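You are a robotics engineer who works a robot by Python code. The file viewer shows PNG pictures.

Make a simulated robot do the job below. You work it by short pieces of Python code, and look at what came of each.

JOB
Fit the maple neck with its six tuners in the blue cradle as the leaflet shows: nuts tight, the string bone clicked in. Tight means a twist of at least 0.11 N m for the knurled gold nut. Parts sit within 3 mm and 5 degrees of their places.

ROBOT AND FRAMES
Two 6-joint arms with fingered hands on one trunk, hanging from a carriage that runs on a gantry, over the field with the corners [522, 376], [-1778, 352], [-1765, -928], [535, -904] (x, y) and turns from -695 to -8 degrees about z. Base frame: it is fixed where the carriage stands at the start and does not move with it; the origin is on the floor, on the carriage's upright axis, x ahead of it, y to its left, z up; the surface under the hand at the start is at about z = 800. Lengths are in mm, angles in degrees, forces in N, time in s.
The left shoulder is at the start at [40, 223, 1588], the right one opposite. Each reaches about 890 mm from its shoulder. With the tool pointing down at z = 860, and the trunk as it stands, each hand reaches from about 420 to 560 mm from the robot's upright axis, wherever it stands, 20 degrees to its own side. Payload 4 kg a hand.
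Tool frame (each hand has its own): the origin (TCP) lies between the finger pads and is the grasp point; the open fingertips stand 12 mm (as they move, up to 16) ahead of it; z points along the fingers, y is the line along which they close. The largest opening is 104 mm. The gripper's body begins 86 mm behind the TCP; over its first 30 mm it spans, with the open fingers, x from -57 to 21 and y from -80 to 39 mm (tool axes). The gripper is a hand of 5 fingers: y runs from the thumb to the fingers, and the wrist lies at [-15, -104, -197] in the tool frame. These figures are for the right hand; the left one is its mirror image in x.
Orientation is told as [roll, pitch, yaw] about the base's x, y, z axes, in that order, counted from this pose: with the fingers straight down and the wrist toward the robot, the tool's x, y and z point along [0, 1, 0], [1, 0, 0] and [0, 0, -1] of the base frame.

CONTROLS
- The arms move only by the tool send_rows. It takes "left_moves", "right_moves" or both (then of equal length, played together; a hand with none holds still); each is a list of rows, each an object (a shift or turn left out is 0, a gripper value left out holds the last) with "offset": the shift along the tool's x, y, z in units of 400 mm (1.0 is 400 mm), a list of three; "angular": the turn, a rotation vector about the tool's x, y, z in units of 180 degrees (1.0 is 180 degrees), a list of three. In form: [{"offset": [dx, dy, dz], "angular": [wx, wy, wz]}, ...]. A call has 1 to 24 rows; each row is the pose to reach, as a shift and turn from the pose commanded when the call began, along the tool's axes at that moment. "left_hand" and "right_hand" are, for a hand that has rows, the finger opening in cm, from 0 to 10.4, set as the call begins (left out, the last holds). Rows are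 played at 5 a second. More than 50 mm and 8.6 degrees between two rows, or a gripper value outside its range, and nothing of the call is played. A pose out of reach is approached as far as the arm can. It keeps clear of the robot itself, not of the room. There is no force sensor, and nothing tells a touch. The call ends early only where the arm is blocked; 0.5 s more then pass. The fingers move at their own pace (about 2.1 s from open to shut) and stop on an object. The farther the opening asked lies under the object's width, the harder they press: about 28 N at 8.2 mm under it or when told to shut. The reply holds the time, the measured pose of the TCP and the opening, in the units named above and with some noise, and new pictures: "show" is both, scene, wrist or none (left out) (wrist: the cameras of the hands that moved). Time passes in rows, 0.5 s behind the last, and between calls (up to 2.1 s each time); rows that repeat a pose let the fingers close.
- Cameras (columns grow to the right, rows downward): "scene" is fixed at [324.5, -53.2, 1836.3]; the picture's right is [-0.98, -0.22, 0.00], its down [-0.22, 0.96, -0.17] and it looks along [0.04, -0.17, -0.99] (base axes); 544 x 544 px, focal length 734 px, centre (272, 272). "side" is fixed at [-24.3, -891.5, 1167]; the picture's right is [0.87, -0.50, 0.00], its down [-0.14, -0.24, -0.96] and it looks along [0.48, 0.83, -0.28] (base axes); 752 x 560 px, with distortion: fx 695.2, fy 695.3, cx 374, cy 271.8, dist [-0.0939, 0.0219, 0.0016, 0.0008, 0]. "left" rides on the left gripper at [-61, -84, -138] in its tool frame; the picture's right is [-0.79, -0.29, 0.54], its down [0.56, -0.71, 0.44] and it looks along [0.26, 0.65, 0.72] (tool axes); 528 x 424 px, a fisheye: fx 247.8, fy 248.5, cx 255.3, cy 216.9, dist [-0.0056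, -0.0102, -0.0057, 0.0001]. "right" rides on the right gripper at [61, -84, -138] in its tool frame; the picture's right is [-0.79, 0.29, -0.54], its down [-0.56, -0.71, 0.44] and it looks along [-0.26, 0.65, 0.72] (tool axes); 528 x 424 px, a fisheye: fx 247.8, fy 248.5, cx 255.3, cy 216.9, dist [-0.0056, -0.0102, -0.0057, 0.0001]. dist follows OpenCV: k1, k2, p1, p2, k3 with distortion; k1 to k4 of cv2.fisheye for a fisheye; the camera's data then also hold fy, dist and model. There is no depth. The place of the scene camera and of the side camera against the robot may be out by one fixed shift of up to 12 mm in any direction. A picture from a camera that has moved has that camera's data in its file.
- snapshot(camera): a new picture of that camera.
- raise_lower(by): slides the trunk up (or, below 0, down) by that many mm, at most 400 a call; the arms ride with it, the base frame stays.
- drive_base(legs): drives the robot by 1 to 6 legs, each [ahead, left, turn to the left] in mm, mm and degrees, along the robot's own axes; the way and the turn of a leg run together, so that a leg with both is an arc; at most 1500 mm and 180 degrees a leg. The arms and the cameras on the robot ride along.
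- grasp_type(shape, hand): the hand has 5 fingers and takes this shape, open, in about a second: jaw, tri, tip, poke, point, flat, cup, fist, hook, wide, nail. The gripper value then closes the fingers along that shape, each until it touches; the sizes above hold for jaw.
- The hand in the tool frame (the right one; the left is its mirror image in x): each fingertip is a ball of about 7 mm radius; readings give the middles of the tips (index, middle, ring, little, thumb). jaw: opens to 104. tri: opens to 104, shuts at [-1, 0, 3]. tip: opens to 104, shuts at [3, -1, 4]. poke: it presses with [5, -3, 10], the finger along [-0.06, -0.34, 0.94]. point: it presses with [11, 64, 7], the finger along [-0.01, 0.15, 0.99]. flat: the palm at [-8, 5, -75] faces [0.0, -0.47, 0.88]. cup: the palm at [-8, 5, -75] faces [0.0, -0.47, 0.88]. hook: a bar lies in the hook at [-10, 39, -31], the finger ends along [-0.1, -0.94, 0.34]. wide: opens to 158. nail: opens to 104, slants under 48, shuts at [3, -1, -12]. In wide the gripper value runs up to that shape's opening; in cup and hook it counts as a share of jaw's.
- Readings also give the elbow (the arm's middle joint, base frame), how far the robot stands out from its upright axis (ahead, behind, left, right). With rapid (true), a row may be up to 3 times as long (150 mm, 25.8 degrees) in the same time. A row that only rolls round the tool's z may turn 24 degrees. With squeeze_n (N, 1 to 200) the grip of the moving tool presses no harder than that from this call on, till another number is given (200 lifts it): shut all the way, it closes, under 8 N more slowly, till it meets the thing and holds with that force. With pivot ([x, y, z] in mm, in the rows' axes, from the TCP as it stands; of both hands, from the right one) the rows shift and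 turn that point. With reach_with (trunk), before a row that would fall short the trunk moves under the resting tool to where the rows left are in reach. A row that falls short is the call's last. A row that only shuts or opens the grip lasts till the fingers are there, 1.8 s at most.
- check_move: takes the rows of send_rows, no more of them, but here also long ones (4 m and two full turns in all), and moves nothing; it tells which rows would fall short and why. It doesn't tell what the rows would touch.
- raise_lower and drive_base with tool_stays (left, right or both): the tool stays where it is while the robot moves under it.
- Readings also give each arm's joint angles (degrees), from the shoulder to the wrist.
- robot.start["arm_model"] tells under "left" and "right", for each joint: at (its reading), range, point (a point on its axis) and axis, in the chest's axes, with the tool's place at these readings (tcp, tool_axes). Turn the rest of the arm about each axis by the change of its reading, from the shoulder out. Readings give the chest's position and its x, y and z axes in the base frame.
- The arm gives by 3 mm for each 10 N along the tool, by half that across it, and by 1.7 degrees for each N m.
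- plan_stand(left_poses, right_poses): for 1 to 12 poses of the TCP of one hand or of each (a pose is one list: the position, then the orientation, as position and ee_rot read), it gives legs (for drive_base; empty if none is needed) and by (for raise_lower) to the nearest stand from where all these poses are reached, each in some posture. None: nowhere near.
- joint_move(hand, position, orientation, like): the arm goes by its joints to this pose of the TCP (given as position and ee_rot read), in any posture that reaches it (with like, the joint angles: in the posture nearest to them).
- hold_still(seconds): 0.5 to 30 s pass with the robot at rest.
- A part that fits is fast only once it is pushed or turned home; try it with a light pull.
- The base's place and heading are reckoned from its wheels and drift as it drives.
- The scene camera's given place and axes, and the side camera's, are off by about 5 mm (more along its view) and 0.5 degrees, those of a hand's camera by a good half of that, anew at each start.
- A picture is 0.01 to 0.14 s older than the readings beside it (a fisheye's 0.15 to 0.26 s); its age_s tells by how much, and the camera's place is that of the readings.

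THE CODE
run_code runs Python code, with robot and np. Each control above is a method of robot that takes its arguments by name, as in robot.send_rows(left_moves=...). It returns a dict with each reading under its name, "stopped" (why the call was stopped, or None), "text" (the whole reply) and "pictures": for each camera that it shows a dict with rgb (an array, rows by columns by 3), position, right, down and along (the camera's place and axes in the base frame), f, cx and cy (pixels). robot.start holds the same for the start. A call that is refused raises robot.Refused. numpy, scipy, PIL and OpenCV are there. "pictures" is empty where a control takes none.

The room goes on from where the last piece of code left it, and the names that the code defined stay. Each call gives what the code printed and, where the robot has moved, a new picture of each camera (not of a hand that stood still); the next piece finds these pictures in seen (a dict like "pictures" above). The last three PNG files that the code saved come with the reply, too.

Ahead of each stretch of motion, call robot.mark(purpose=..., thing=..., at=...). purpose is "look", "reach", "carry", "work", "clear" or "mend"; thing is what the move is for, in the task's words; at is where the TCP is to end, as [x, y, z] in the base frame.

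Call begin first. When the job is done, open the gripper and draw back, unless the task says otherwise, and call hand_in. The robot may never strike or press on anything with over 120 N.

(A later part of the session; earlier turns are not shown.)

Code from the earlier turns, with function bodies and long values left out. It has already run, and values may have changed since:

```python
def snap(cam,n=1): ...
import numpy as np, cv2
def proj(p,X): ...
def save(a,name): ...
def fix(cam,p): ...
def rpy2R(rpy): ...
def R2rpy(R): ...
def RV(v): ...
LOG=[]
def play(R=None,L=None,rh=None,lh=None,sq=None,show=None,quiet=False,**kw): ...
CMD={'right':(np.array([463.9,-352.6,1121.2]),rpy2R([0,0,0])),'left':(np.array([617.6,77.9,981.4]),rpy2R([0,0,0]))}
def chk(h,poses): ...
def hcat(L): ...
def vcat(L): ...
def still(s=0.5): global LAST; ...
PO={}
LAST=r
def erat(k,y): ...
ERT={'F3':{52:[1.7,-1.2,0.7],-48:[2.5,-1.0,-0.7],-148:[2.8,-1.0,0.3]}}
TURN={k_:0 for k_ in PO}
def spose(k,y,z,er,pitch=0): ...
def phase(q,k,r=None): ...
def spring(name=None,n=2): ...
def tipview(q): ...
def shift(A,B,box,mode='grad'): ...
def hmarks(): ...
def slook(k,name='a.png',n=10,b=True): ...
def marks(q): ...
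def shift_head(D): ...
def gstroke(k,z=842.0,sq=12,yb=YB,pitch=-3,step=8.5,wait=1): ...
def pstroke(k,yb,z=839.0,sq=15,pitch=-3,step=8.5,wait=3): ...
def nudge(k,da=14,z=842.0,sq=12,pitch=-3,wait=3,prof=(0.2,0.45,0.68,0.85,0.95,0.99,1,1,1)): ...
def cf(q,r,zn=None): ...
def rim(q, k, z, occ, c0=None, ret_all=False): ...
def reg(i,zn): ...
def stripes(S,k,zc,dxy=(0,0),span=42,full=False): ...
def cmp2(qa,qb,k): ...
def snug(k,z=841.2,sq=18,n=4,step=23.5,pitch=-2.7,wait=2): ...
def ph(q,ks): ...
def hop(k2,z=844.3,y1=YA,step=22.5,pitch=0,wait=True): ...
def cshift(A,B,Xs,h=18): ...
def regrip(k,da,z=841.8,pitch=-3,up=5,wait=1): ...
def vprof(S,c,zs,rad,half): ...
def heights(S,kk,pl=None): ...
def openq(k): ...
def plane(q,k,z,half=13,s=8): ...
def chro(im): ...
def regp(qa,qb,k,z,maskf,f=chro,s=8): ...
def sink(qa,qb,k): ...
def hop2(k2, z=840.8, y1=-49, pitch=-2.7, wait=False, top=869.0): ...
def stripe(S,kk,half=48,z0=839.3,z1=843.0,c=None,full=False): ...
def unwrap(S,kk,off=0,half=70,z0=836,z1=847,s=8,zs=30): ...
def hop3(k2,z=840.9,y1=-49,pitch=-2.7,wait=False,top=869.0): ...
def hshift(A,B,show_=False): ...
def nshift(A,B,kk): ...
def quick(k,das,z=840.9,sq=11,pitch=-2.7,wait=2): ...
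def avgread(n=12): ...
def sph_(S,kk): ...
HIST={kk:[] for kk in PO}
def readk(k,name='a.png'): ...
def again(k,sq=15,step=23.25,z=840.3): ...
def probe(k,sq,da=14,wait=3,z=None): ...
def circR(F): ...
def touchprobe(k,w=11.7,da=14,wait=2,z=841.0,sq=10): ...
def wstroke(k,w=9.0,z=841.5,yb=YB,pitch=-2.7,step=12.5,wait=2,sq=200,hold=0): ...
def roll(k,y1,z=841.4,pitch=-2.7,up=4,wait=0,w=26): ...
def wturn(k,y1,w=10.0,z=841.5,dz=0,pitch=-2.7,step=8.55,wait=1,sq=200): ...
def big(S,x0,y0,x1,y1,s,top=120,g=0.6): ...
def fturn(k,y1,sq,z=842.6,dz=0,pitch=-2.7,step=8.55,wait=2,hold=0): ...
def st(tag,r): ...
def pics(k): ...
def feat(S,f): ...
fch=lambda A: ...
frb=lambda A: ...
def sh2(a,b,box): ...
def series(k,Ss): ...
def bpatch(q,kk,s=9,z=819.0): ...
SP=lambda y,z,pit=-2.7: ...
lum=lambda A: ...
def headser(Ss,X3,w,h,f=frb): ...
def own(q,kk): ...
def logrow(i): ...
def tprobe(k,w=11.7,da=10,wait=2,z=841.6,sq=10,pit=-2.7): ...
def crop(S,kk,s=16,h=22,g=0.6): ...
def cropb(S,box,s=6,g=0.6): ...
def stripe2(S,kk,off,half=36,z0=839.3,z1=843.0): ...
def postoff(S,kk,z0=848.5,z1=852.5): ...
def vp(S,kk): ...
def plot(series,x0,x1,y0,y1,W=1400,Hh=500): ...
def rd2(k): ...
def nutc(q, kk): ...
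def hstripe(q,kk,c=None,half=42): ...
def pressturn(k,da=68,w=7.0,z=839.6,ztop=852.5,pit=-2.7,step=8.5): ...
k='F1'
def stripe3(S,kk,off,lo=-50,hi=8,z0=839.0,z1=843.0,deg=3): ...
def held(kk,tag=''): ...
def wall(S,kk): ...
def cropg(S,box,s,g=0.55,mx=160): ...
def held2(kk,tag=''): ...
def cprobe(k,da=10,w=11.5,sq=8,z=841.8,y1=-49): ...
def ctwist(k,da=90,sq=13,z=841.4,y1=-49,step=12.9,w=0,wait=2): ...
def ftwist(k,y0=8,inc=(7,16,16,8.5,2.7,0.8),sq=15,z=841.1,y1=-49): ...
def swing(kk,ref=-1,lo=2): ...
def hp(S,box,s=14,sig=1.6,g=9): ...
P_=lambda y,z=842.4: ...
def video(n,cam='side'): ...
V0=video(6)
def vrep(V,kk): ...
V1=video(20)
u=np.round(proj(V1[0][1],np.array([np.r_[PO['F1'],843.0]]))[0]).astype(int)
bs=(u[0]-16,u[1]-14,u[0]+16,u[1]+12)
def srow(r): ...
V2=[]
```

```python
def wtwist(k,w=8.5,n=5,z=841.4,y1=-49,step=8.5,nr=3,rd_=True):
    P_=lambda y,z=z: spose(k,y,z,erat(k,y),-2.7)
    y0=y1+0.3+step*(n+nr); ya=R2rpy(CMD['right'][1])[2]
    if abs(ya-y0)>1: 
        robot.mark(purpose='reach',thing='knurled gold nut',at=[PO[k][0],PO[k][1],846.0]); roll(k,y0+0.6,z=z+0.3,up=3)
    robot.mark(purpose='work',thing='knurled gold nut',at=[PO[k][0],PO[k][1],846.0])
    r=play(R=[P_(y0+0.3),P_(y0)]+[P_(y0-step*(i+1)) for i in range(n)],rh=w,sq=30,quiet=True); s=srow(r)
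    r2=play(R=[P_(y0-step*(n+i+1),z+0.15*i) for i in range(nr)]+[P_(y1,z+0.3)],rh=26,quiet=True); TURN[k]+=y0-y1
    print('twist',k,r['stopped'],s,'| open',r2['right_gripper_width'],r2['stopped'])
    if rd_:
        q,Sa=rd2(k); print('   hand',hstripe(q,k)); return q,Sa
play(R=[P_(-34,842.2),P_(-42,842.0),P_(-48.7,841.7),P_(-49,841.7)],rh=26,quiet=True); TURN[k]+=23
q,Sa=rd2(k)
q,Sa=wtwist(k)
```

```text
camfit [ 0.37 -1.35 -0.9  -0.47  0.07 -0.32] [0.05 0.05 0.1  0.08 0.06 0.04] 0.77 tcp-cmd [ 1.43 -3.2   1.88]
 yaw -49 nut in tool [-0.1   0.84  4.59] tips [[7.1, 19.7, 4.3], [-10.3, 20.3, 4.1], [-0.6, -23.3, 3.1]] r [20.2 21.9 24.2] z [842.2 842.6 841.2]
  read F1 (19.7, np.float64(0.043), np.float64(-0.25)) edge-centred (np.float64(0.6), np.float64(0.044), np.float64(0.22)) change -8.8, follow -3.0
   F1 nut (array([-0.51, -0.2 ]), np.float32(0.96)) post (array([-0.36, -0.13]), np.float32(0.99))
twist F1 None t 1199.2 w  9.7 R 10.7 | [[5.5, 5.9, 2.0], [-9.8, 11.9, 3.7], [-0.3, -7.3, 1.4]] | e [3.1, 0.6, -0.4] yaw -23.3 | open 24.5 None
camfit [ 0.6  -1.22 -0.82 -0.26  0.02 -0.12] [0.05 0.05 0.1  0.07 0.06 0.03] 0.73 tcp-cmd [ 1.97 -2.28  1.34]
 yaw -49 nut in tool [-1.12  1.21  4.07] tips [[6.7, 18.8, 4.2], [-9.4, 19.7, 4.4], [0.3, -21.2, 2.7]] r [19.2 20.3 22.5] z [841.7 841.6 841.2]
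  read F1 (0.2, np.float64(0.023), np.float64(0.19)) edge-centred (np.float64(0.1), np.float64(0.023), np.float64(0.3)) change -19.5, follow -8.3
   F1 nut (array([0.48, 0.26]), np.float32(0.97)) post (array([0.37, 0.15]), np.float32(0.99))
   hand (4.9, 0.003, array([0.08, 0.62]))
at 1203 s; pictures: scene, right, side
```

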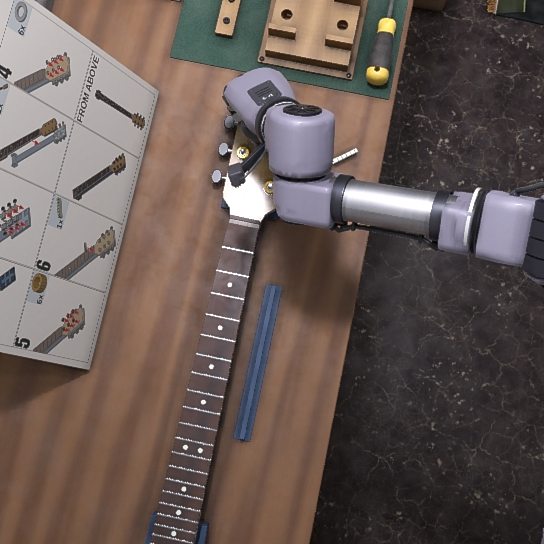

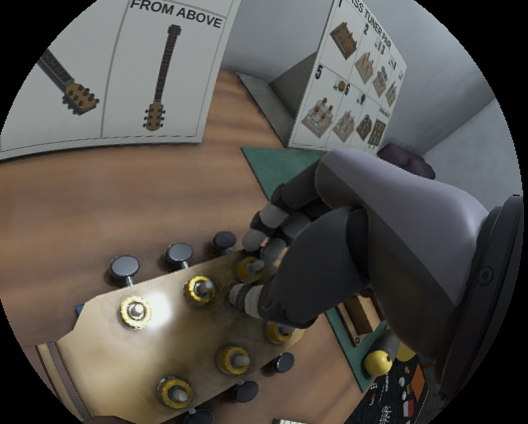

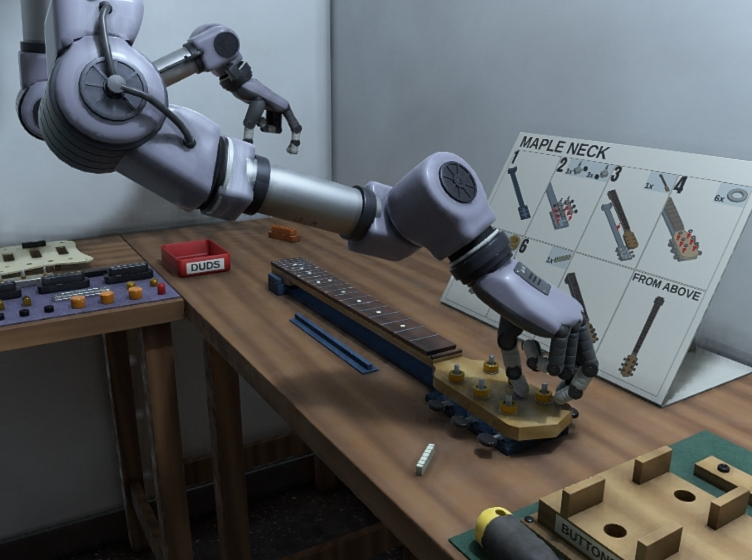

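```python
q,Sa=wtwist(k,n=4,w=9.0); swing('F1',lo=20)
```

```text
twist F1 None t 1207.3 w  9.8 R  9.4 | [[5.9, 8.3, 2.6], [-10.0, 10.0, 3.0], [-0.4, -4.9, 0.4]] | e [-0.4, -0.3, -4.7] yaw -23.4 | open 26.3 None
camfit [ 0.46 -1.61 -0.44 -0.15  0.04 -0.18] [0.05 0.05 0.1  0.07 0.06 0.03] 0.73 tcp-cmd [ 1.45 -2.46  1.73]
 yaw -49 nut in tool [-0.6   1.4   4.47] tips [[7.2, 20.8, 3.8], [-10.8, 19.6, 3.7], [-0.7, -22.9, 3.1]] r [20.9 20.8 24.3] z [842.6 842.7 841.2]
  read F1 (3.4, np.float64(0.039), np.float64(0.17)) edge-centred (np.float64(3.5), np.float64(0.039), np.float64(0.2)) change -16.8, follow -19.8
   F1 nut (array([ 0.03, -0.08]), np.float32(0.99)) post (array([-0.01, -0.04]), np.float32(0.99))
   hand (9.8, 0.013, array([1.23, 0.21]))
20 turn 2281 side 8.4 swing -0.3 rel 8.7 button [-0.08 -0.16] nut [-0.03  0.02] 0.97 0.83
21 turn 2304 side 19.8 swing 0.8 rel 18.9 button [0.02 0.22] nut [-0.04 -0.23] 0.93 0.88
22 turn 2372 side 0.2 swing 0.3 rel 20.0 button [-0.03 -0.02] nut [-0.02 -0.17] 0.91 0.83
23 turn 2432 side 3.5 swing 0.0 rel 3.5 button [0. 0.] nut [0. 0.] 1.0 1.0
at 1211 s; pictures: scene, side
```

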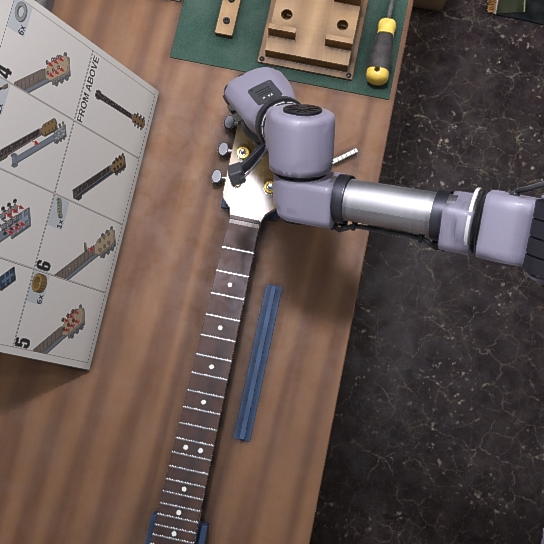

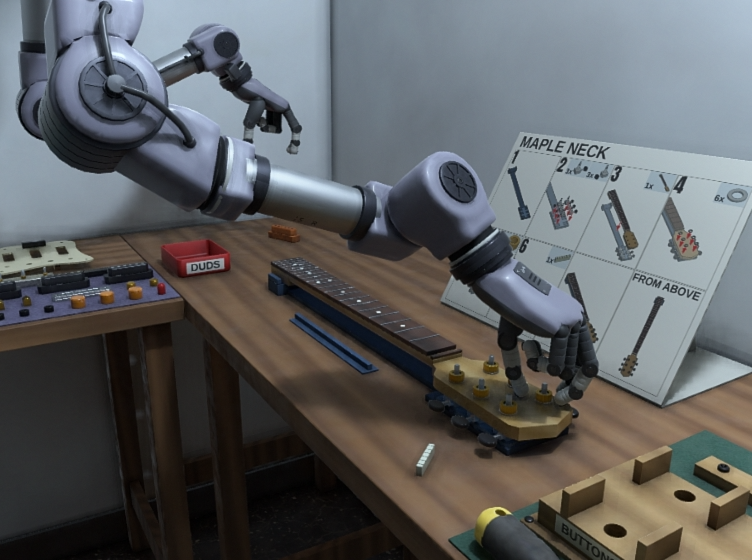

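```python
q,Sa=wtwist(k,n=3,w=10.4,z=841.1); swing('F1',lo=21); ph(q,['F2','F3','N2','N3'])
```

```text
twist F1 None t 1214.6 w 10.7 R 10.3 | [[6.0, 9.0, 3.0], [-10.4, 11.3, 3.3], [-0.2, -5.8, 0.6]] | e [0.0, 1.4, -5.7] yaw -23.2 | open 28.2 None
camfit [ 0.08 -1.3  -0.84 -0.35  0.06 -0.19] [0.05 0.05 0.1  0.08 0.07 0.04] 0.69 tcp-cmd [ 1.87 -2.1   1.85]
 yaw -49 nut in tool [-1.14  1.41  4.29] tips [[7.1, 19.9, 3.8], [-10.3, 19.3, 4.3], [0.6, -23.9, 3.3]] r [20.2 20.1 25.4] z [842.3 841.9 840.8]
  read F1 (4.1, np.float64(0.039), np.float64(0.01)) edge-centred (np.float64(4.4), np.float64(0.038), np.float64(0.16)) change -19.3, follow -11.3
   F1 nut (array([-0.16,  0.03]), np.float32(0.97)) post (array([-0.12, -0.09]), np.float32(0.99))
   hand (6.6, 0.01, array([0.3 , 0.54]))
21 turn 2304 side 19.8 swing 0.6 rel 19.2 button [0.12 0.14] nut [ 0.18 -0.2 ] 0.9 0.91
22 turn 2372 side 0.2 swing 0.0 rel 0.2 button [ 0.06 -0.08] nut [ 0.15 -0.11] 0.93 0.92
23 turn 2432 side 3.5 swing -0.1 rel 3.6 button [ 0.1  -0.06] nut [ 0.17 -0.04] 0.93 0.91
24 turn 2483 side 4.1 swing 0.0 rel 4.1 button [0. 0.] nut [0. 0.] 1.0 1.0
   F2 phase 17.5 amp 0.09 sd 1.3 [-0.66  0.51]
   F3 phase 13.6 amp 0.17 sd 0.6 [-0.06 -0.04]
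   N2 phase 15.5 amp 0.12 sd 0.5 [0.13 0.15]
   N3 phase 3.6 amp 0.11 sd 1.2 [-0.27 -0.01]
at 1218 s; pictures: scene, side
```

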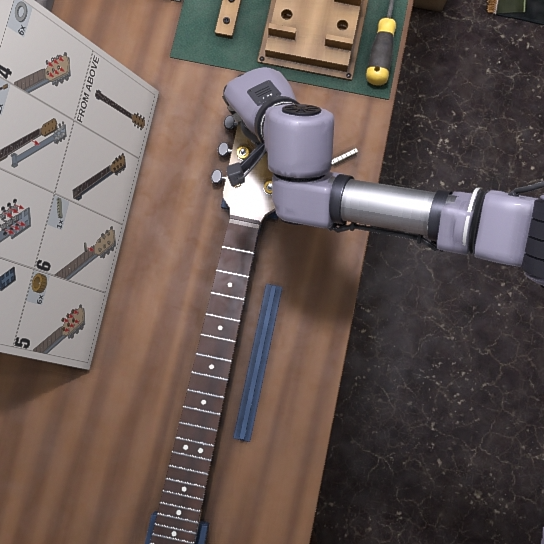

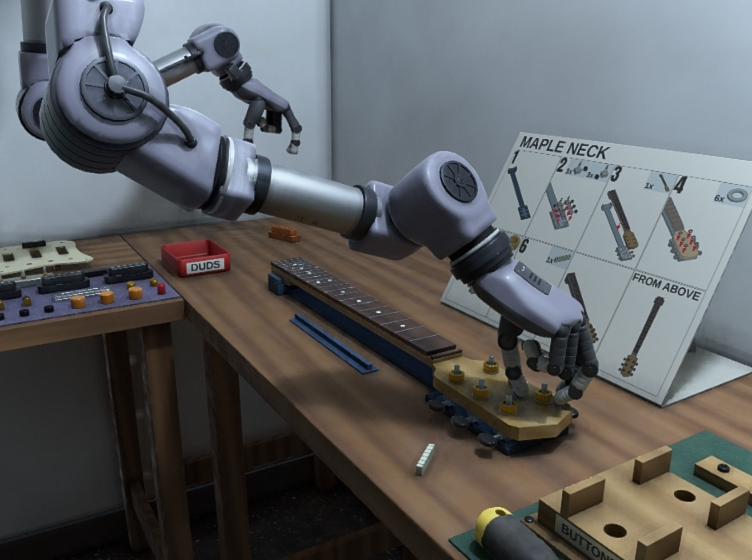

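```python
k='F2'; n=4; y0=-49+0.3+8.5*(n+3)
P=hop3(k,z=841.6,y1=y0+0.6); print(chk('right',P))
r=play(R=P,rh=26,quiet=True); print(srow(r))
q,Sa=wtwist(k,n=n,w=8.5,z=841.1); ph(q,['F3','N3'])
```

```text
every row is in reach
t 1220.4 w 25.4 R 21.5 | [[7.1, 19.9, 3.8], [-10.3, 19.3, 4.3], [0.0, -21.6, 3.1]] | e [-1.1, 0.9, -0.5] yaw 11.4
twist F2 None t 1222.1 w  8.2 R  9.8 | [[6.1, 8.5, 2.9], [-10.0, 10.1, 2.4], [0.2, -5.5, 0.5]] | e [-0.3, 0.9, -6.1] yaw -23.2 | open 28.5 None
camfit [-0.2  -1.98 -0.86 -0.13 -0.14 -0.05] [0.06 0.09 0.14 0.1  0.08 0.06] 0.63 tcp-cmd [ 2.32 -2.93  1.79]
 yaw -49 nut in tool [-0.96  0.47  4.48] tips [[7.2, 20.3, 3.2], [-9.4, 20.4, 4.2], [1.6, -29.4, 4.3]] r [21.4 21.6 29.9] z [843.3 842.3 839.6]
  read F2 (16.5, np.float64(0.029), np.float64(0.2)) edge-centred (np.float64(17.8), np.float64(0.029), np.float64(0.2)) change -16.5, follow -9.8
   F2 nut (array([-0.2 , -0.15]), np.float32(0.98)) post (array([-0.31, -0.1 ]), np.float32(0.98))
   hand (1.5, 0.01, array([-0.15,  0.3 ]))
   F3 phase 13.3 amp 0.08 sd 1.0 [-0.5  -0.19]
   N3 phase 6.2 amp 0.09 sd 0.7 [-0.39 -0.53]
at 1226 s; pictures: scene, right, side
```

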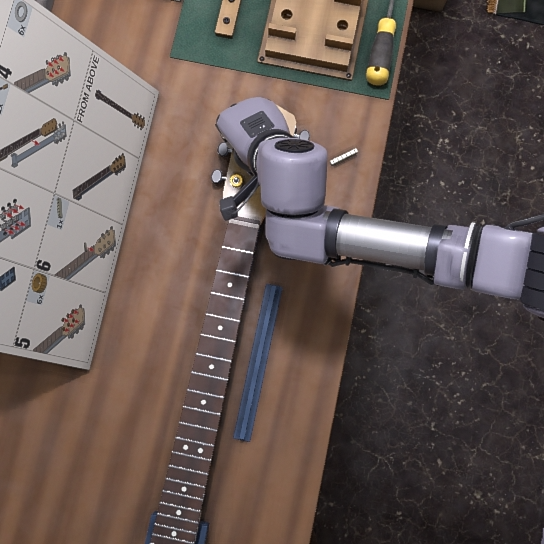

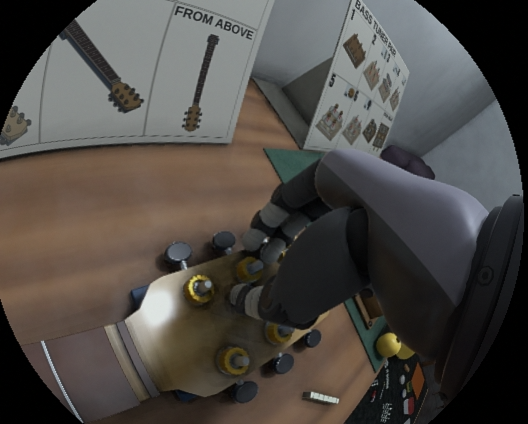

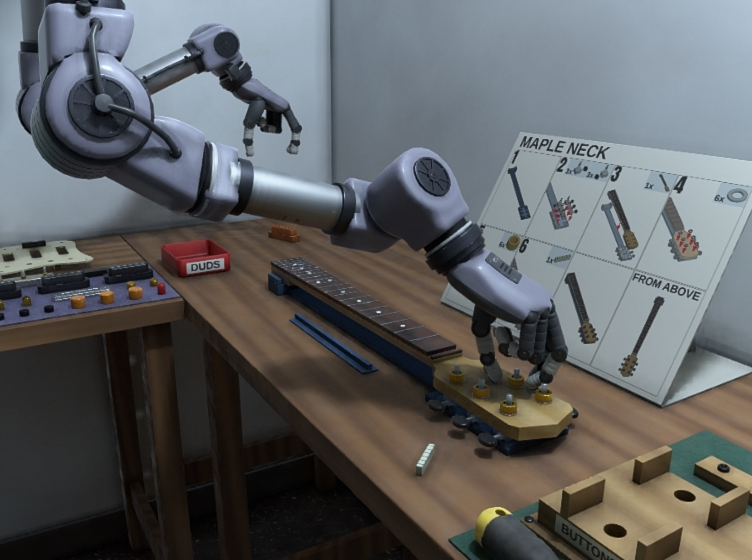

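```python
def wtwist2(k,w=9.0,n=3,z=839.9,y1=-49,step=8.5,nr=3,wait=3):
    P_=lambda y,z=z: spose(k,y,z,erat(k,y),-2.7)
    y0=y1+0.3+step*(n+nr); ya=R2rpy(CMD['right'][1])[2]
    if abs(ya-y0)>1.2: 
        robot.mark(purpose='reach',thing='knurled gold nut',at=[PO[k][0],PO[k][1],846.0]); roll(k,y0+0.6,z=841.6,up=3)
    robot.mark(purpose='work',thing='knurled gold nut',at=[PO[k][0],PO[k][1],846.0])
    r=play(R=[P_(y0+0.4,841.3),P_(y0+0.2,840.4),P_(y0)][-wait:]+[P_(y0-step*(i+1)) for i in range(n)],rh=w,sq=30,quiet=True); s=srow(r)
    r2=play(R=[P_(y0-step*(n+i+1),z+0.6*(i+1)) for i in range(nr)]+[P_(y1,841.7)],rh=26,quiet=True); TURN[k]+=y0-y1
    print('twist',k,r['stopped'],s,'| open',r2['right_gripper_width'],r2['stopped'])
    q,Sa=rd2(k); print('   hand',hstripe(q,k)); return q,Sa
q,Sa=wtwist2(k)
```

```text
twist F2 None t 1229.5 w 10.5 R  9.5 | [[6.5, 7.9, 2.6], [-10.0, 9.2, 2.8], [-0.1, -5.4, 0.5]] | e [-2.0, 1.1, -5.7] yaw -23.2 | open 29.3 None
camfit [ 0.19 -0.87 -0.62 -0.04 -0.15 -0.13] [0.06 0.1  0.15 0.1  0.08 0.06] 0.63 tcp-cmd [ 2.85 -2.57  1.57]
 yaw -49 nut in tool [-1.6   0.4   4.55] tips [[7.0, 19.7, 4.2], [-10.2, 19.8, 4.0], [0.6, -30.1, 3.2]] r [21.1 21.2 30.6] z [842.3 842.5 840.9]
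  read F2 (16.3, np.float64(0.029), np.float64(0.26)) edge-centred (np.float64(17.4), np.float64(0.029), np.float64(0.16)) change -0.2, follow -11.3
   F2 nut (array([0.07, 0.01]), np.float32(0.99)) post (array([ 0.11, -0.12]), np.float32(0.97))
   hand (1.4, 0.009, array([0.05, 0.23]))
at 1234 s; pictures: scene, side
```

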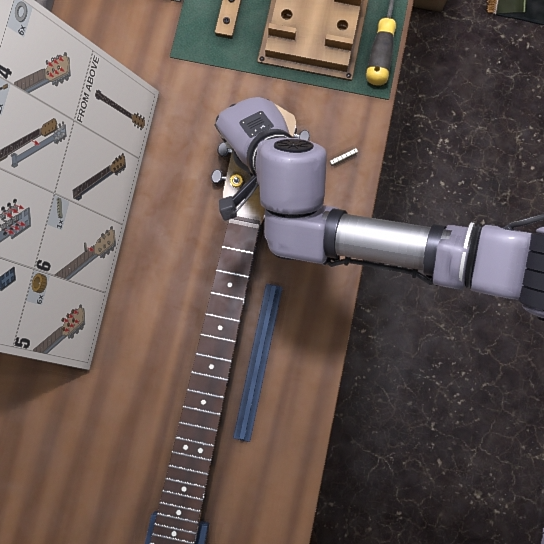

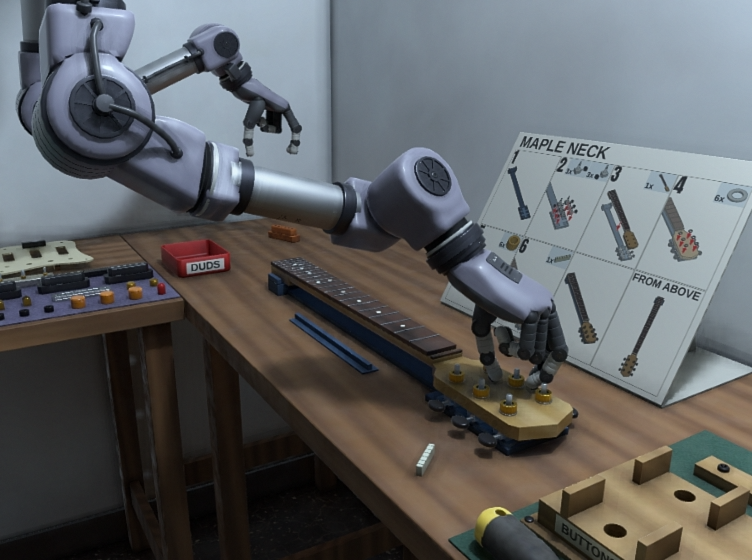

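```python
def ltwist(k,w=10.9,inc=(5,8,5),rel=(6,6,3),z=841.3,y1=-49,wait=2):
    P_=lambda y,z=z: spose(k,y,z,erat(k,y),-2.7)
    y0=y1+0.3+sum(inc)+sum(rel); ya=R2rpy(CMD['right'][1])[2]
    if abs(ya-y0)>1.2: 
        robot.mark(purpose='reach',thing='knurled gold nut',at=[PO[k][0],PO[k][1],846.0]); roll(k,y0+0.6,z=841.6,up=2)
    robot.mark(purpose='work',thing='knurled gold nut',at=[PO[k][0],PO[k][1],846.0])
    r=play(R=[P_(y0+0.2*(wait-1-i)) for i in range(wait)]+[P_(y0-d) for d in np.cumsum(inc)],rh=w,sq=30,quiet=True); s=srow(r)
    r2=play(R=[P_(y0-sum(inc)-d,z+0.1*i) for i,d in enumerate(np.cumsum(rel))]+[P_(y1,841.7)],rh=26,quiet=True); TURN[k]+=y0-y1
    print('light',k,r['stopped'],s,'| open',r2['right_gripper_width'],r2['stopped'])
    q,Sa=rd2(k); print('   hand',hstripe(q,k)); return q,Sa
q,Sa=ltwist(k)
```

```text
light F2 None t 1236.3 w 12.0 R 10.9 | [[6.0, 8.6, 1.9], [-9.9, 11.2, 3.1], [0.8, -7.4, 0.7]] | e [1.4, 0.7, 0.0] yaw -33.7 | open 25.7 None
camfit [ 0.34 -1.07 -1.19 -0.04 -0.07 -0.11] [0.06 0.08 0.13 0.1  0.08 0.06] 0.66 tcp-cmd [ 2.08 -2.76  1.  ]
 yaw -49 nut in tool [-0.91  0.79  4.  ] tips [[7.0, 19.5, 4.1], [-10.9, 20.2, 3.9], [-0.2, -21.8, 2.8]] r [20.3 21.8 22.6] z [841.9 842.  841.1]
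  read F2 (15.6, np.float64(0.029), np.float64(0.37)) edge-centred (np.float64(16.2), np.float64(0.029), np.float64(0.08)) change -0.7, follow -13.3
   F2 nut (array([0.07, 0.05]), np.float32(0.99)) post (array([0.06, 0.18]), np.float32(0.97))
   hand (18.3, 0.022, array([-0.28,  0.5 ]))
at 1240 s; pictures: scene, side
```

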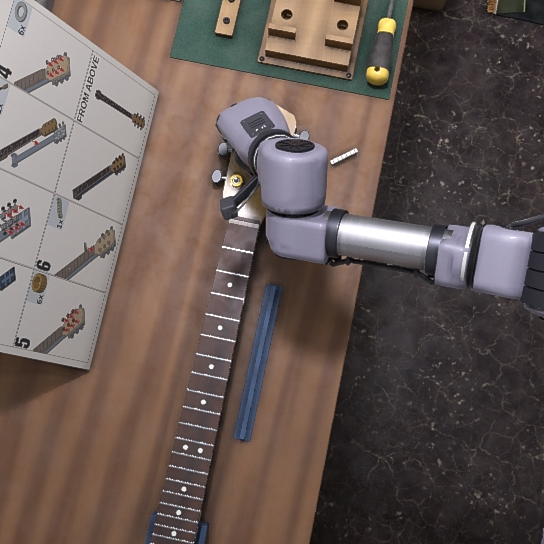

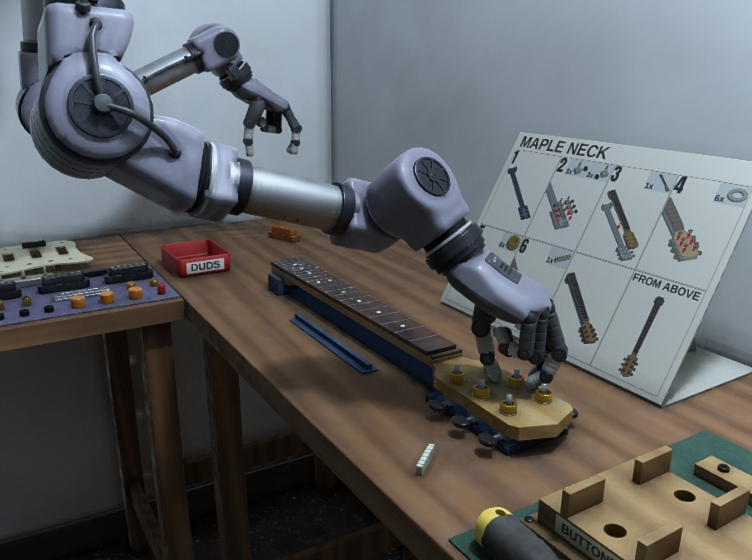

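```python
def goto(k2,inc,rel=(6,6,3)):
    y0=-49+0.3+sum(inc)+sum(rel); P=hop3(k2,z=841.6,y1=y0+0.6); c=chk('right',P); assert 'every row' in c,c
    r=play(R=P,rh=26,quiet=True); print(srow(r)); assert r['stopped'] is None
INC=(5,8.4,8.4,8.4,5)
k='F3'; goto(k,INC)
q,Sa=ltwist(k,w=10.7,inc=INC)
```

```text
t 1242.0 w 25.7 R 21.8 | [[7.0, 19.5, 4.1], [-10.9, 20.2, 3.9], [-0.2, -21.6, 2.7]] | e [-0.6, 0.8, 0.2] yaw 1.9
light F3 None t 1243.9 w  9.8 R 11.9 | [[5.8, 10.2, 4.0], [-10.4, 10.5, 4.0], [1.6, -9.5, 2.0]] | e [0.6, -0.4, 0.6] yaw -33.9 | open 27.8 None
camfit [ 0.46 -1.26 -1.49 -0.01 -0.11 -0.06] [0.11 0.18 0.23 0.14 0.11 0.1 ] 0.64 tcp-cmd [ 1.53 -2.54  0.22]
 yaw -49 nut in tool [-0.72  1.14  3.23] tips [[7.1, 19.9, 3.3], [-10.5, 19.7, 3.8], [-0.4, -20.6, 2.3]] r [20.3 21.  21.8] z [841.9 841.3 840.9]
  read F3 (12.6, np.float64(0.02), np.float64(0.22)) edge-centred (np.float64(12.3), np.float64(0.02), np.float64(0.53)) change -18.2, follow -10.5
   F3 nut (array([ 0.05, -0.05]), np.float32(0.98)) post (array([-0.03,  0.26]), np.float32(0.99))
   hand (3.2, 0.018, array([1.16, 0.09]))
at 1247 s; pictures: scene, right, side
```

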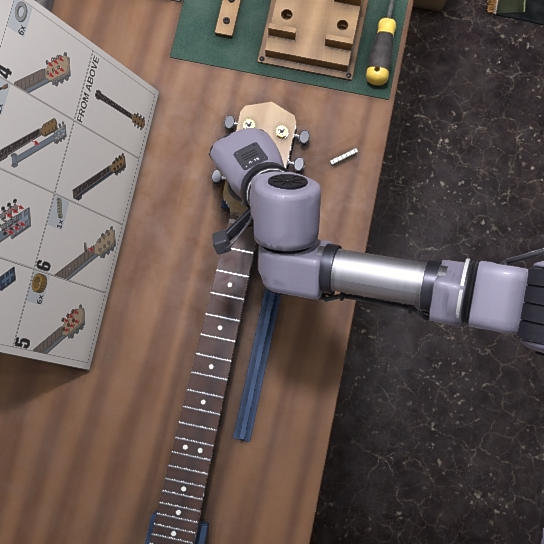

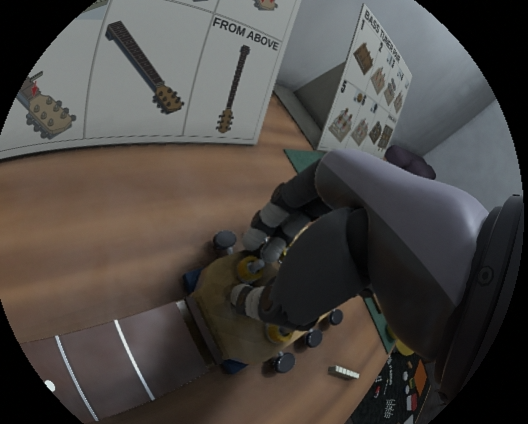

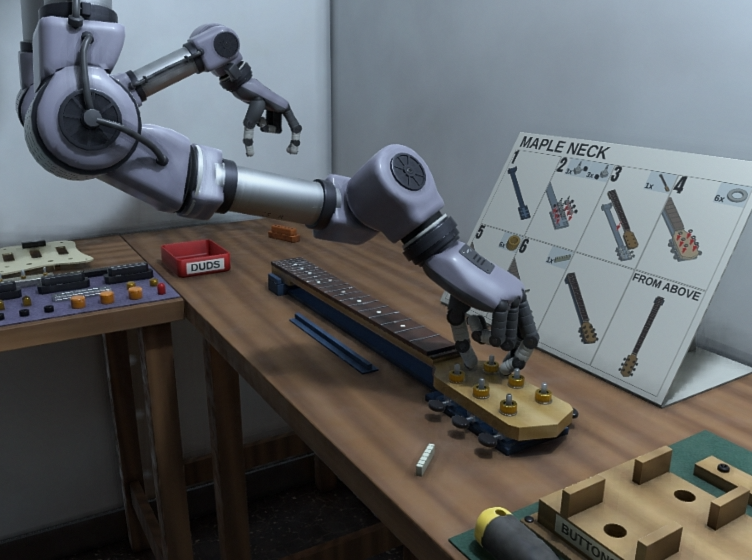

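```python
INC=(5,8.4,8.4,5)
q,Sa=ltwist(k,w=10.5,inc=INC)
```

```text
light F3 None t 1251.0 w  9.9 R 11.6 | [[5.7, 10.0, 4.1], [-10.6, 10.1, 2.6], [1.8, -8.9, 2.4]] | e [0.9, -1.5, 0.8] yaw -33.6 | open 25.4 None
camfit [ 0.25 -1.21 -1.34  0.02 -0.08 -0.01] [0.11 0.19 0.23 0.14 0.11 0.1 ] 0.6 tcp-cmd [ 2.35 -2.66  0.63]
 yaw -49 nut in tool [-1.26  0.51  3.61] tips [[7.3, 20.0, 3.9], [-9.6, 20.1, 4.6], [-0.6, -21.0, 3.1]] r [21.3 21.3 21.5] z [841.7 840.9 840.5]
  read F3 (11.3, np.float64(0.023), np.float64(0.2)) edge-centred (np.float64(10.8), np.float64(0.023), np.float64(0.33)) change -1.3, follow -2.1
   F3 nut (array([-0.06, -0.02]), np.float32(0.99)) post (array([-0.06,  0.06]), np.float32(1.0))
   hand (14.8, 0.014, array([-0.2 ,  0.44]))
at 1255 s; pictures: scene, side
```

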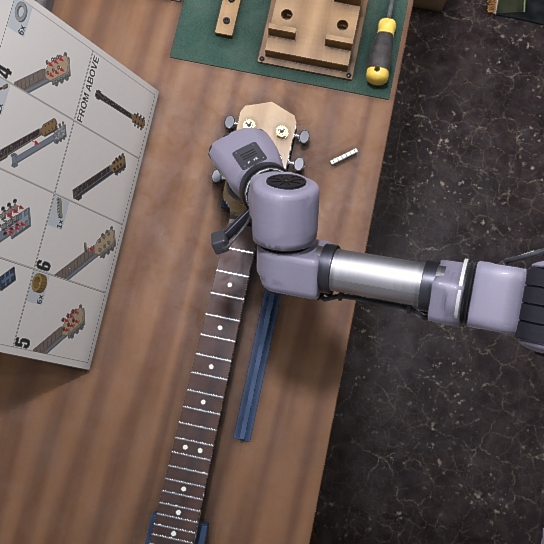

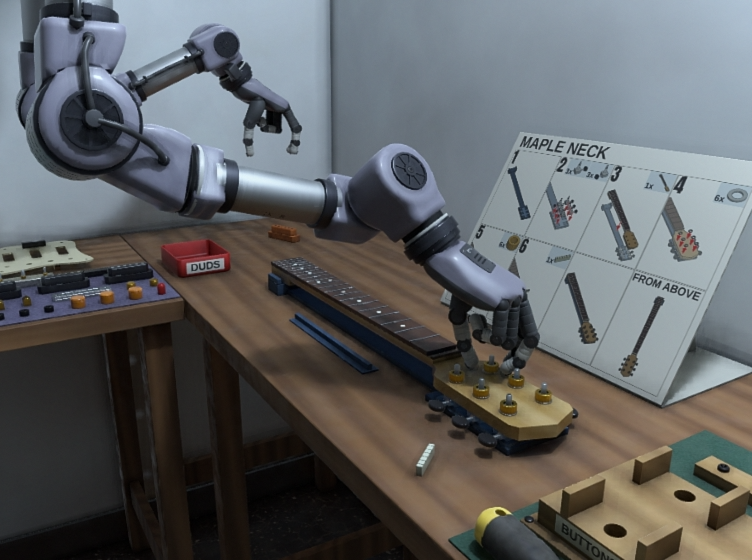

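```python
k='N3'; goto(k,INC)
q,Sa=ltwist(k,w=10.5,inc=INC); ph(q,['F3'])
```

```text
t 1256.9 w 24.7 R 21.4 | [[7.3, 20.0, 3.9], [-9.6, 20.1, 4.6], [-0.6, -21.0, 3.1]] | e [-1.8, 0.3, 2.1] yaw -6.2
light N3 None t 1258.5 w 11.0 R 10.4 | [[5.8, 10.4, 3.0], [-10.2, 10.9, 2.8], [-0.2, -6.2, 0.3]] | e [-0.9, 1.8, -4.1] yaw -33.7 | open 27.9 None
camfit [-0.03 -2.27 -0.63 -0.03 -0.07  0.12] [0.12 0.25 0.32 0.1  0.1  0.08] 0.65 tcp-cmd [ 1.94 -3.95  0.39]
 yaw -49 nut in tool [ 0.17 -0.2   3.24] tips [[7.1, 20.2, 3.8], [-9.8, 20.1, 3.9], [0.6, -29.3, 4.0]] r [21.6 22.6 29. ] z [841.4 841.3 838.9]
  read N3 (8.7, np.float64(0.025), np.float64(0.18)) edge-centred (np.float64(9.2), np.float64(0.026), np.float64(0.16)) change -7.0, follow -16.1
   N3 nut (array([ 0.05, -0.22]), np.float32(0.91)) post (array([-0.  , -0.08]), np.float32(0.96))
   hand (19.0, 0.017, array([-0.11, -0.86]))
   F3 phase 16.9 amp 0.10 sd 0.8 [ 0.07 -0.19]
at 1260 s; pictures: scene, right, side
```

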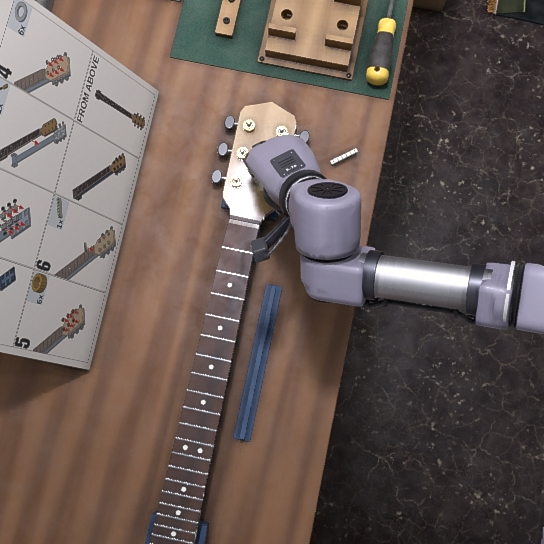

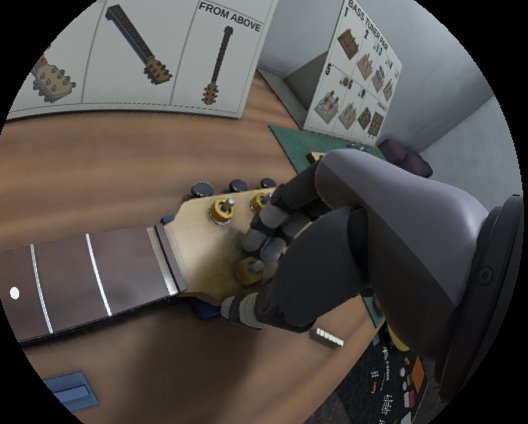

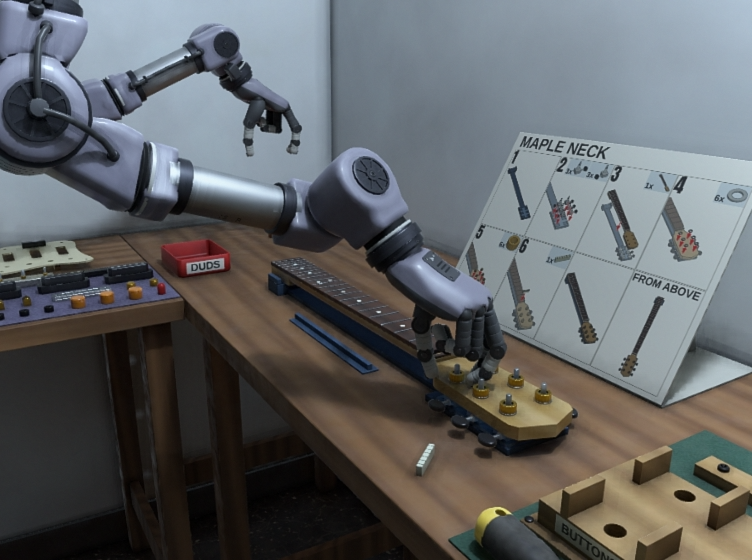

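```python
q,Sa=ltwist(k,w=10.9,inc=INC,z=840.9); ph(q,['F3'])
```

```text
light N3 None t 1263.4 w 10.4 R 11.4 | [[6.2, 10.7, 4.0], [-9.3, 11.8, 3.7], [-0.7, -8.4, 0.4]] | e [0.8, 2.7, -6.4] yaw -33.6 | open 27.6 None
camfit [-0.49 -0.72  0.24  0.01  0.01  0.12] [0.15 0.28 0.38 0.1  0.11 0.08] 0.61 tcp-cmd [ 1.18 -2.55  1.41]
 yaw -49 nut in tool [-0.16  1.29  4.34] tips [[7.2, 20.5, 3.8], [-10.0, 19.6, 4.3], [-0.5, -21.9, 4.0]] r [20.5 20.8 23.2] z [842.5 842.  840.2]
  read N3 (6.8, np.float64(0.026), np.float64(0.45)) edge-centred (np.float64(7.0), np.float64(0.026), np.float64(0.21)) change -1.9, follow -2.1
   N3 nut (array([0.06, 0.09]), np.float32(0.96)) post (array([0.29, 0.03]), np.float32(0.99))
   hand (18.5, 0.018, array([-0.34, -1.04]))
   F3 phase 18.2 amp 0.09 sd 0.9 [-0.05 -0.28]
at 1265 s; pictures: scene, side
```

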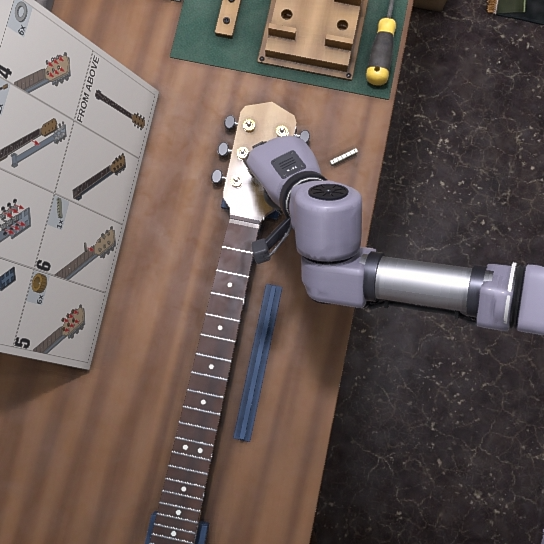

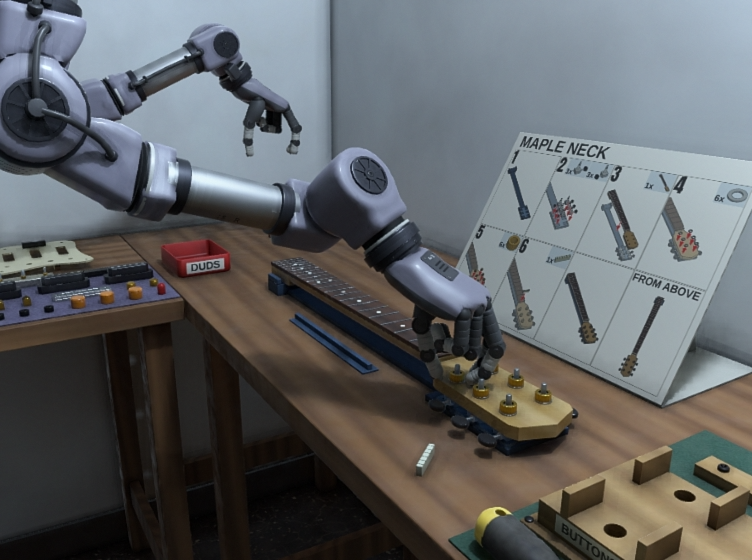

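```python
k='N2'; goto(k,INC)
q,Sa=ltwist(k,w=10.8,inc=INC,z=841.2); ph(q,['N3','F3','F2','F1'])
```

```text
t 1267.2 w 27.2 R 21.6 | [[7.2, 20.5, 3.8], [-10.0, 19.6, 4.3], [0.0, -21.3, 3.7]] | e [0.4, -0.9, 0.9] yaw -6.4
light N2 None t 1268.8 w 10.8 R 10.0 | [[6.5, 10.0, 3.2], [-10.1, 10.0, 3.6], [-0.3, -5.6, 0.8]] | e [-2.7, -0.2, -4.9] yaw -33.8 | open 26.4 None
camfit [-0.24 -1.45 -0.27 -0.05  0.08 -0.13] [0.06 0.09 0.15 0.08 0.08 0.05] 0.65 tcp-cmd [ 1.03 -2.74  1.03]
 yaw -49 nut in tool [-0.4   1.38  3.96] tips [[7.4, 20.0, 3.8], [-10.6, 20.3, 3.5], [-0.6, -23.4, 2.3]] r [20.2 21.5 24.8] z [842.  842.4 841.5]
  read N2 (10.8, np.float64(0.029), np.float64(0.72)) edge-centred (np.float64(12.5), np.float64(0.03), np.float64(0.19)) change -16.1, follow -16.1
   N2 nut (array([0.39, 0.02]), np.float32(0.95)) post (array([0.36, 0.18]), np.float32(0.97))
   hand (19.7, 0.012, array([ 0.11, -0.59]))
   N3 phase 11.6 amp 0.12 sd 0.8 [-0.51 -0.8 ]
   F3 phase 17.3 amp 0.12 sd 0.5 [-0.    0.21]
   F2 phase 2.1 amp 0.12 sd 1.1 [ 0.27 -0.12]
   F1 phase 15.6 amp 0.08 sd 2.2 [0.26 0.8 ]
at 1273 s; pictures: scene, right, side
```

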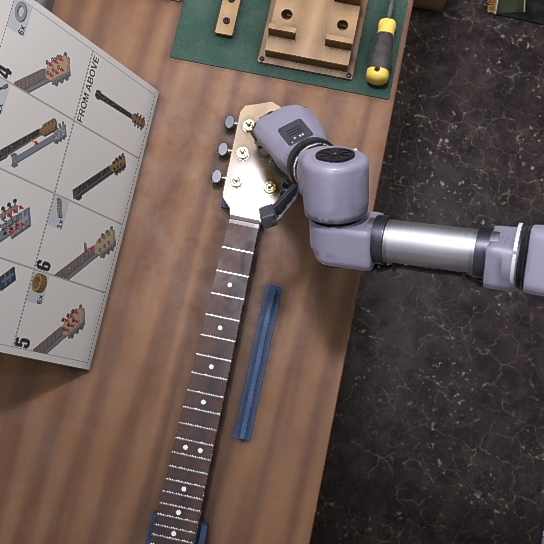

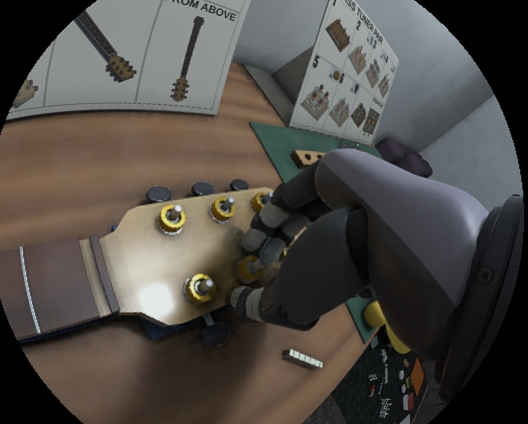

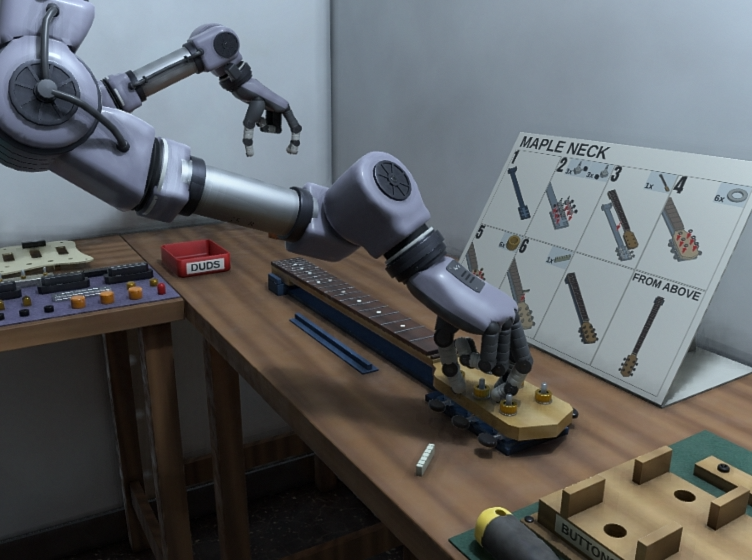

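```python
k='N1'; goto(k,INC)
q,Sa=ltwist(k,w=10.9,inc=INC,z=841.1); ph(q,['N2','N3','F3','F2','F1'])
print([stripe2(h[1],k,postoff(h[1],k)[0])[0].round(1) for h in HIST[k]])
```

```text
t 1275.0 w 26.5 R 21.5 | [[7.4, 20.0, 3.8], [-10.6, 20.3, 3.5], [-0.1, -20.8, 3.1]] | e [-0.6, -1.2, 0.6] yaw -6.3
light N1 None t 1276.6 w  9.8 R 16.3 | [[7.1, 13.6, 4.2], [-10.3, 13.0, 4.5], [-1.4, -16.7, 3.1]] | e [0.1, -0.4, -1.3] yaw -33.9 | open 26.2 None
camfit [ 0.12 -1.28 -0.27 -0.19 -0.19 -0.33] [0.05 0.05 0.12 0.08 0.07 0.04] 0.72 tcp-cmd [ 0.62 -2.62  1.42]
 yaw -49 nut in tool [-0.33  1.44  3.97] tips [[7.2, 20.6, 3.6], [-9.7, 20.1, 3.8], [-1.6, -23.2, 2.2]] r [20.5 20.8 24.7] z [842.4 842.2 841.4]
  read N1 (5.0, np.float64(0.02), np.float64(0.11)) edge-centred (np.float64(6.4), np.float64(0.022), np.float64(0.25)) change -0.7, follow -2.1
   N1 nut (array([-0.21, -0.18]), np.float32(0.95)) post (array([-0.14, -0.19]), np.float32(0.97))
   hand (15.3, 0.01, array([0.17, 0.67]))
   N2 phase 14.2 amp 0.15 sd 0.9 [-0.22 -0.18]
   N3 phase 12.1 amp 0.14 sd 1.2 [-0.01 -0.38]
   F3 phase 17.4 amp 0.17 sd 0.5 [-0.02  0.35]
   F2 phase 2.1 amp 0.14 sd 0.7 [-0.07  0.14]
   F1 phase 12.7 amp 0.15 sd 0.8 [-0.38  0.48]
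[np.float64(19.5), np.float64(16.7), np.float64(16.4), np.float64(7.0), np.float64(5.4), np.float64(5.3), np.float64(5.1)]
at 1278 s; pictures: scene, right, side
```

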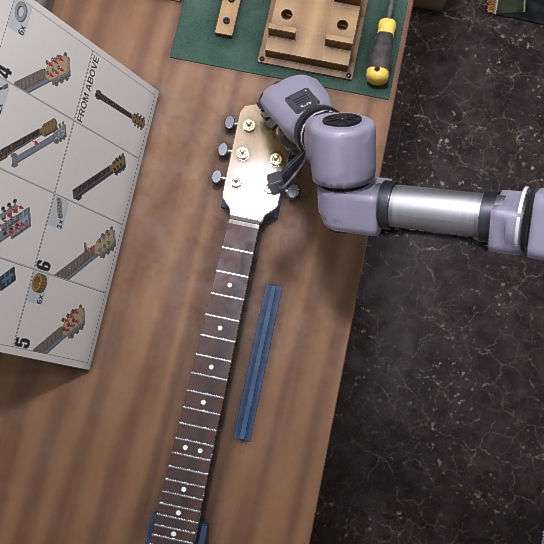

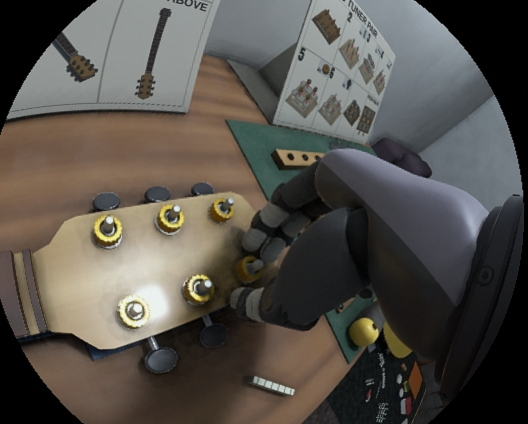

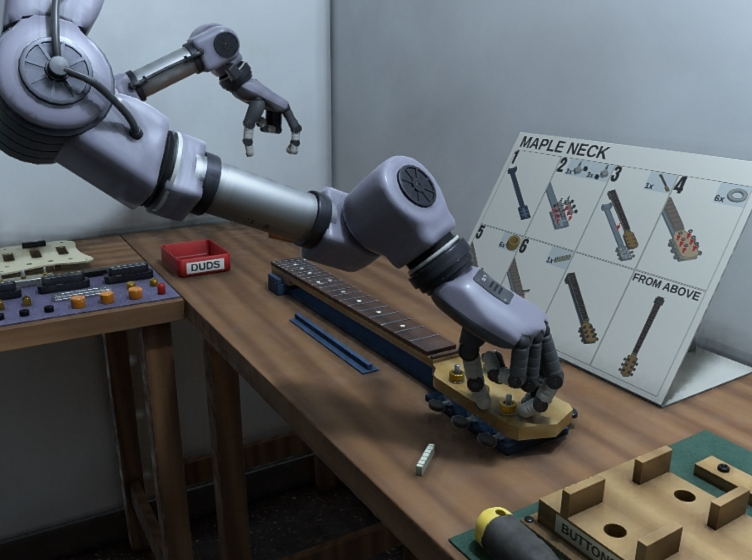

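```python
for kk in ['N2','N3','F3']:
    print('hand at',kk,[(round(float(stripe2(h[1],'F1',postoff(h[1],'F1')[0])[0]),1),round(float(stripe2(h[1],'F1',postoff(h[1],'F1')[0])[1]),3)) for h in HIST[kk]])
ERT['N1'][-48]=[1.6,-2.5,1.8]
q,Sa=ltwist(k,w=10.5,inc=INC,z=841.6); ph(q,['N2','N3','F3','F2','F1'])
```

```text
hand at N2 [(6.8, 0.014), (9.1, 0.016), (12.3, 0.01)]
hand at N3 [(7.3, 0.013), (6.8, 0.013), (8.9, 0.011), (7.6, 0.012)]
hand at F3 [(9.0, 0.01), (10.4, 0.013), (6.8, 0.011), (8.8, 0.007)]
light N1 None t 1281.3 w  8.7 R  9.7 | [[5.9, 9.0, 3.1], [-9.9, 9.1, 3.1], [-1.0, -6.2, 1.1]] | e [-1.0, 1.8, -5.6] yaw -33.9 | open 27.2 None
camfit [ 0.02 -0.23  0.65 -0.09  0.11 -0.41] [0.06 0.06 0.14 0.09 0.08 0.05] 0.75 tcp-cmd [ 2.05 -1.44  2.98]
 yaw -49 nut in tool [-2.61  1.24  5.91] tips [[7.3, 20.2, 3.2], [-9.8, 19.6, 3.7], [0.6, -26.8, 4.5]] r [21.3 19.6 28.3] z [844.6 844.1 841.1]
  read N1 (19.5, np.float64(0.022), np.float64(0.18)) edge-centred (np.float64(18.9), np.float64(0.021), np.float64(0.29)) change -5.5, follow -2.1
   N1 nut (array([0.13, 0.11]), np.float32(0.9)) post (array([0.14, 0.16]), np.float32(0.98))
   hand (7.1, 0.011, array([-0.1 ,  0.43]))
   N2 phase 14.7 amp 0.10 sd 0.8 [-0.55 -0.36]
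   N3 phase 11.5 amp 0.10 sd 1.1 [-0.13  0.01]
   F3 phase 17.3 amp 0.08 sd 0.9 [-0.04  0.55]
   F2 phase 2.8 amp 0.05 sd 1.2 [-0.1  0.3]
   F1 phase 12.1 amp 0.06 sd 1.2 [-0.61  0.52]
at 1285 s; pictures: scene, side
```

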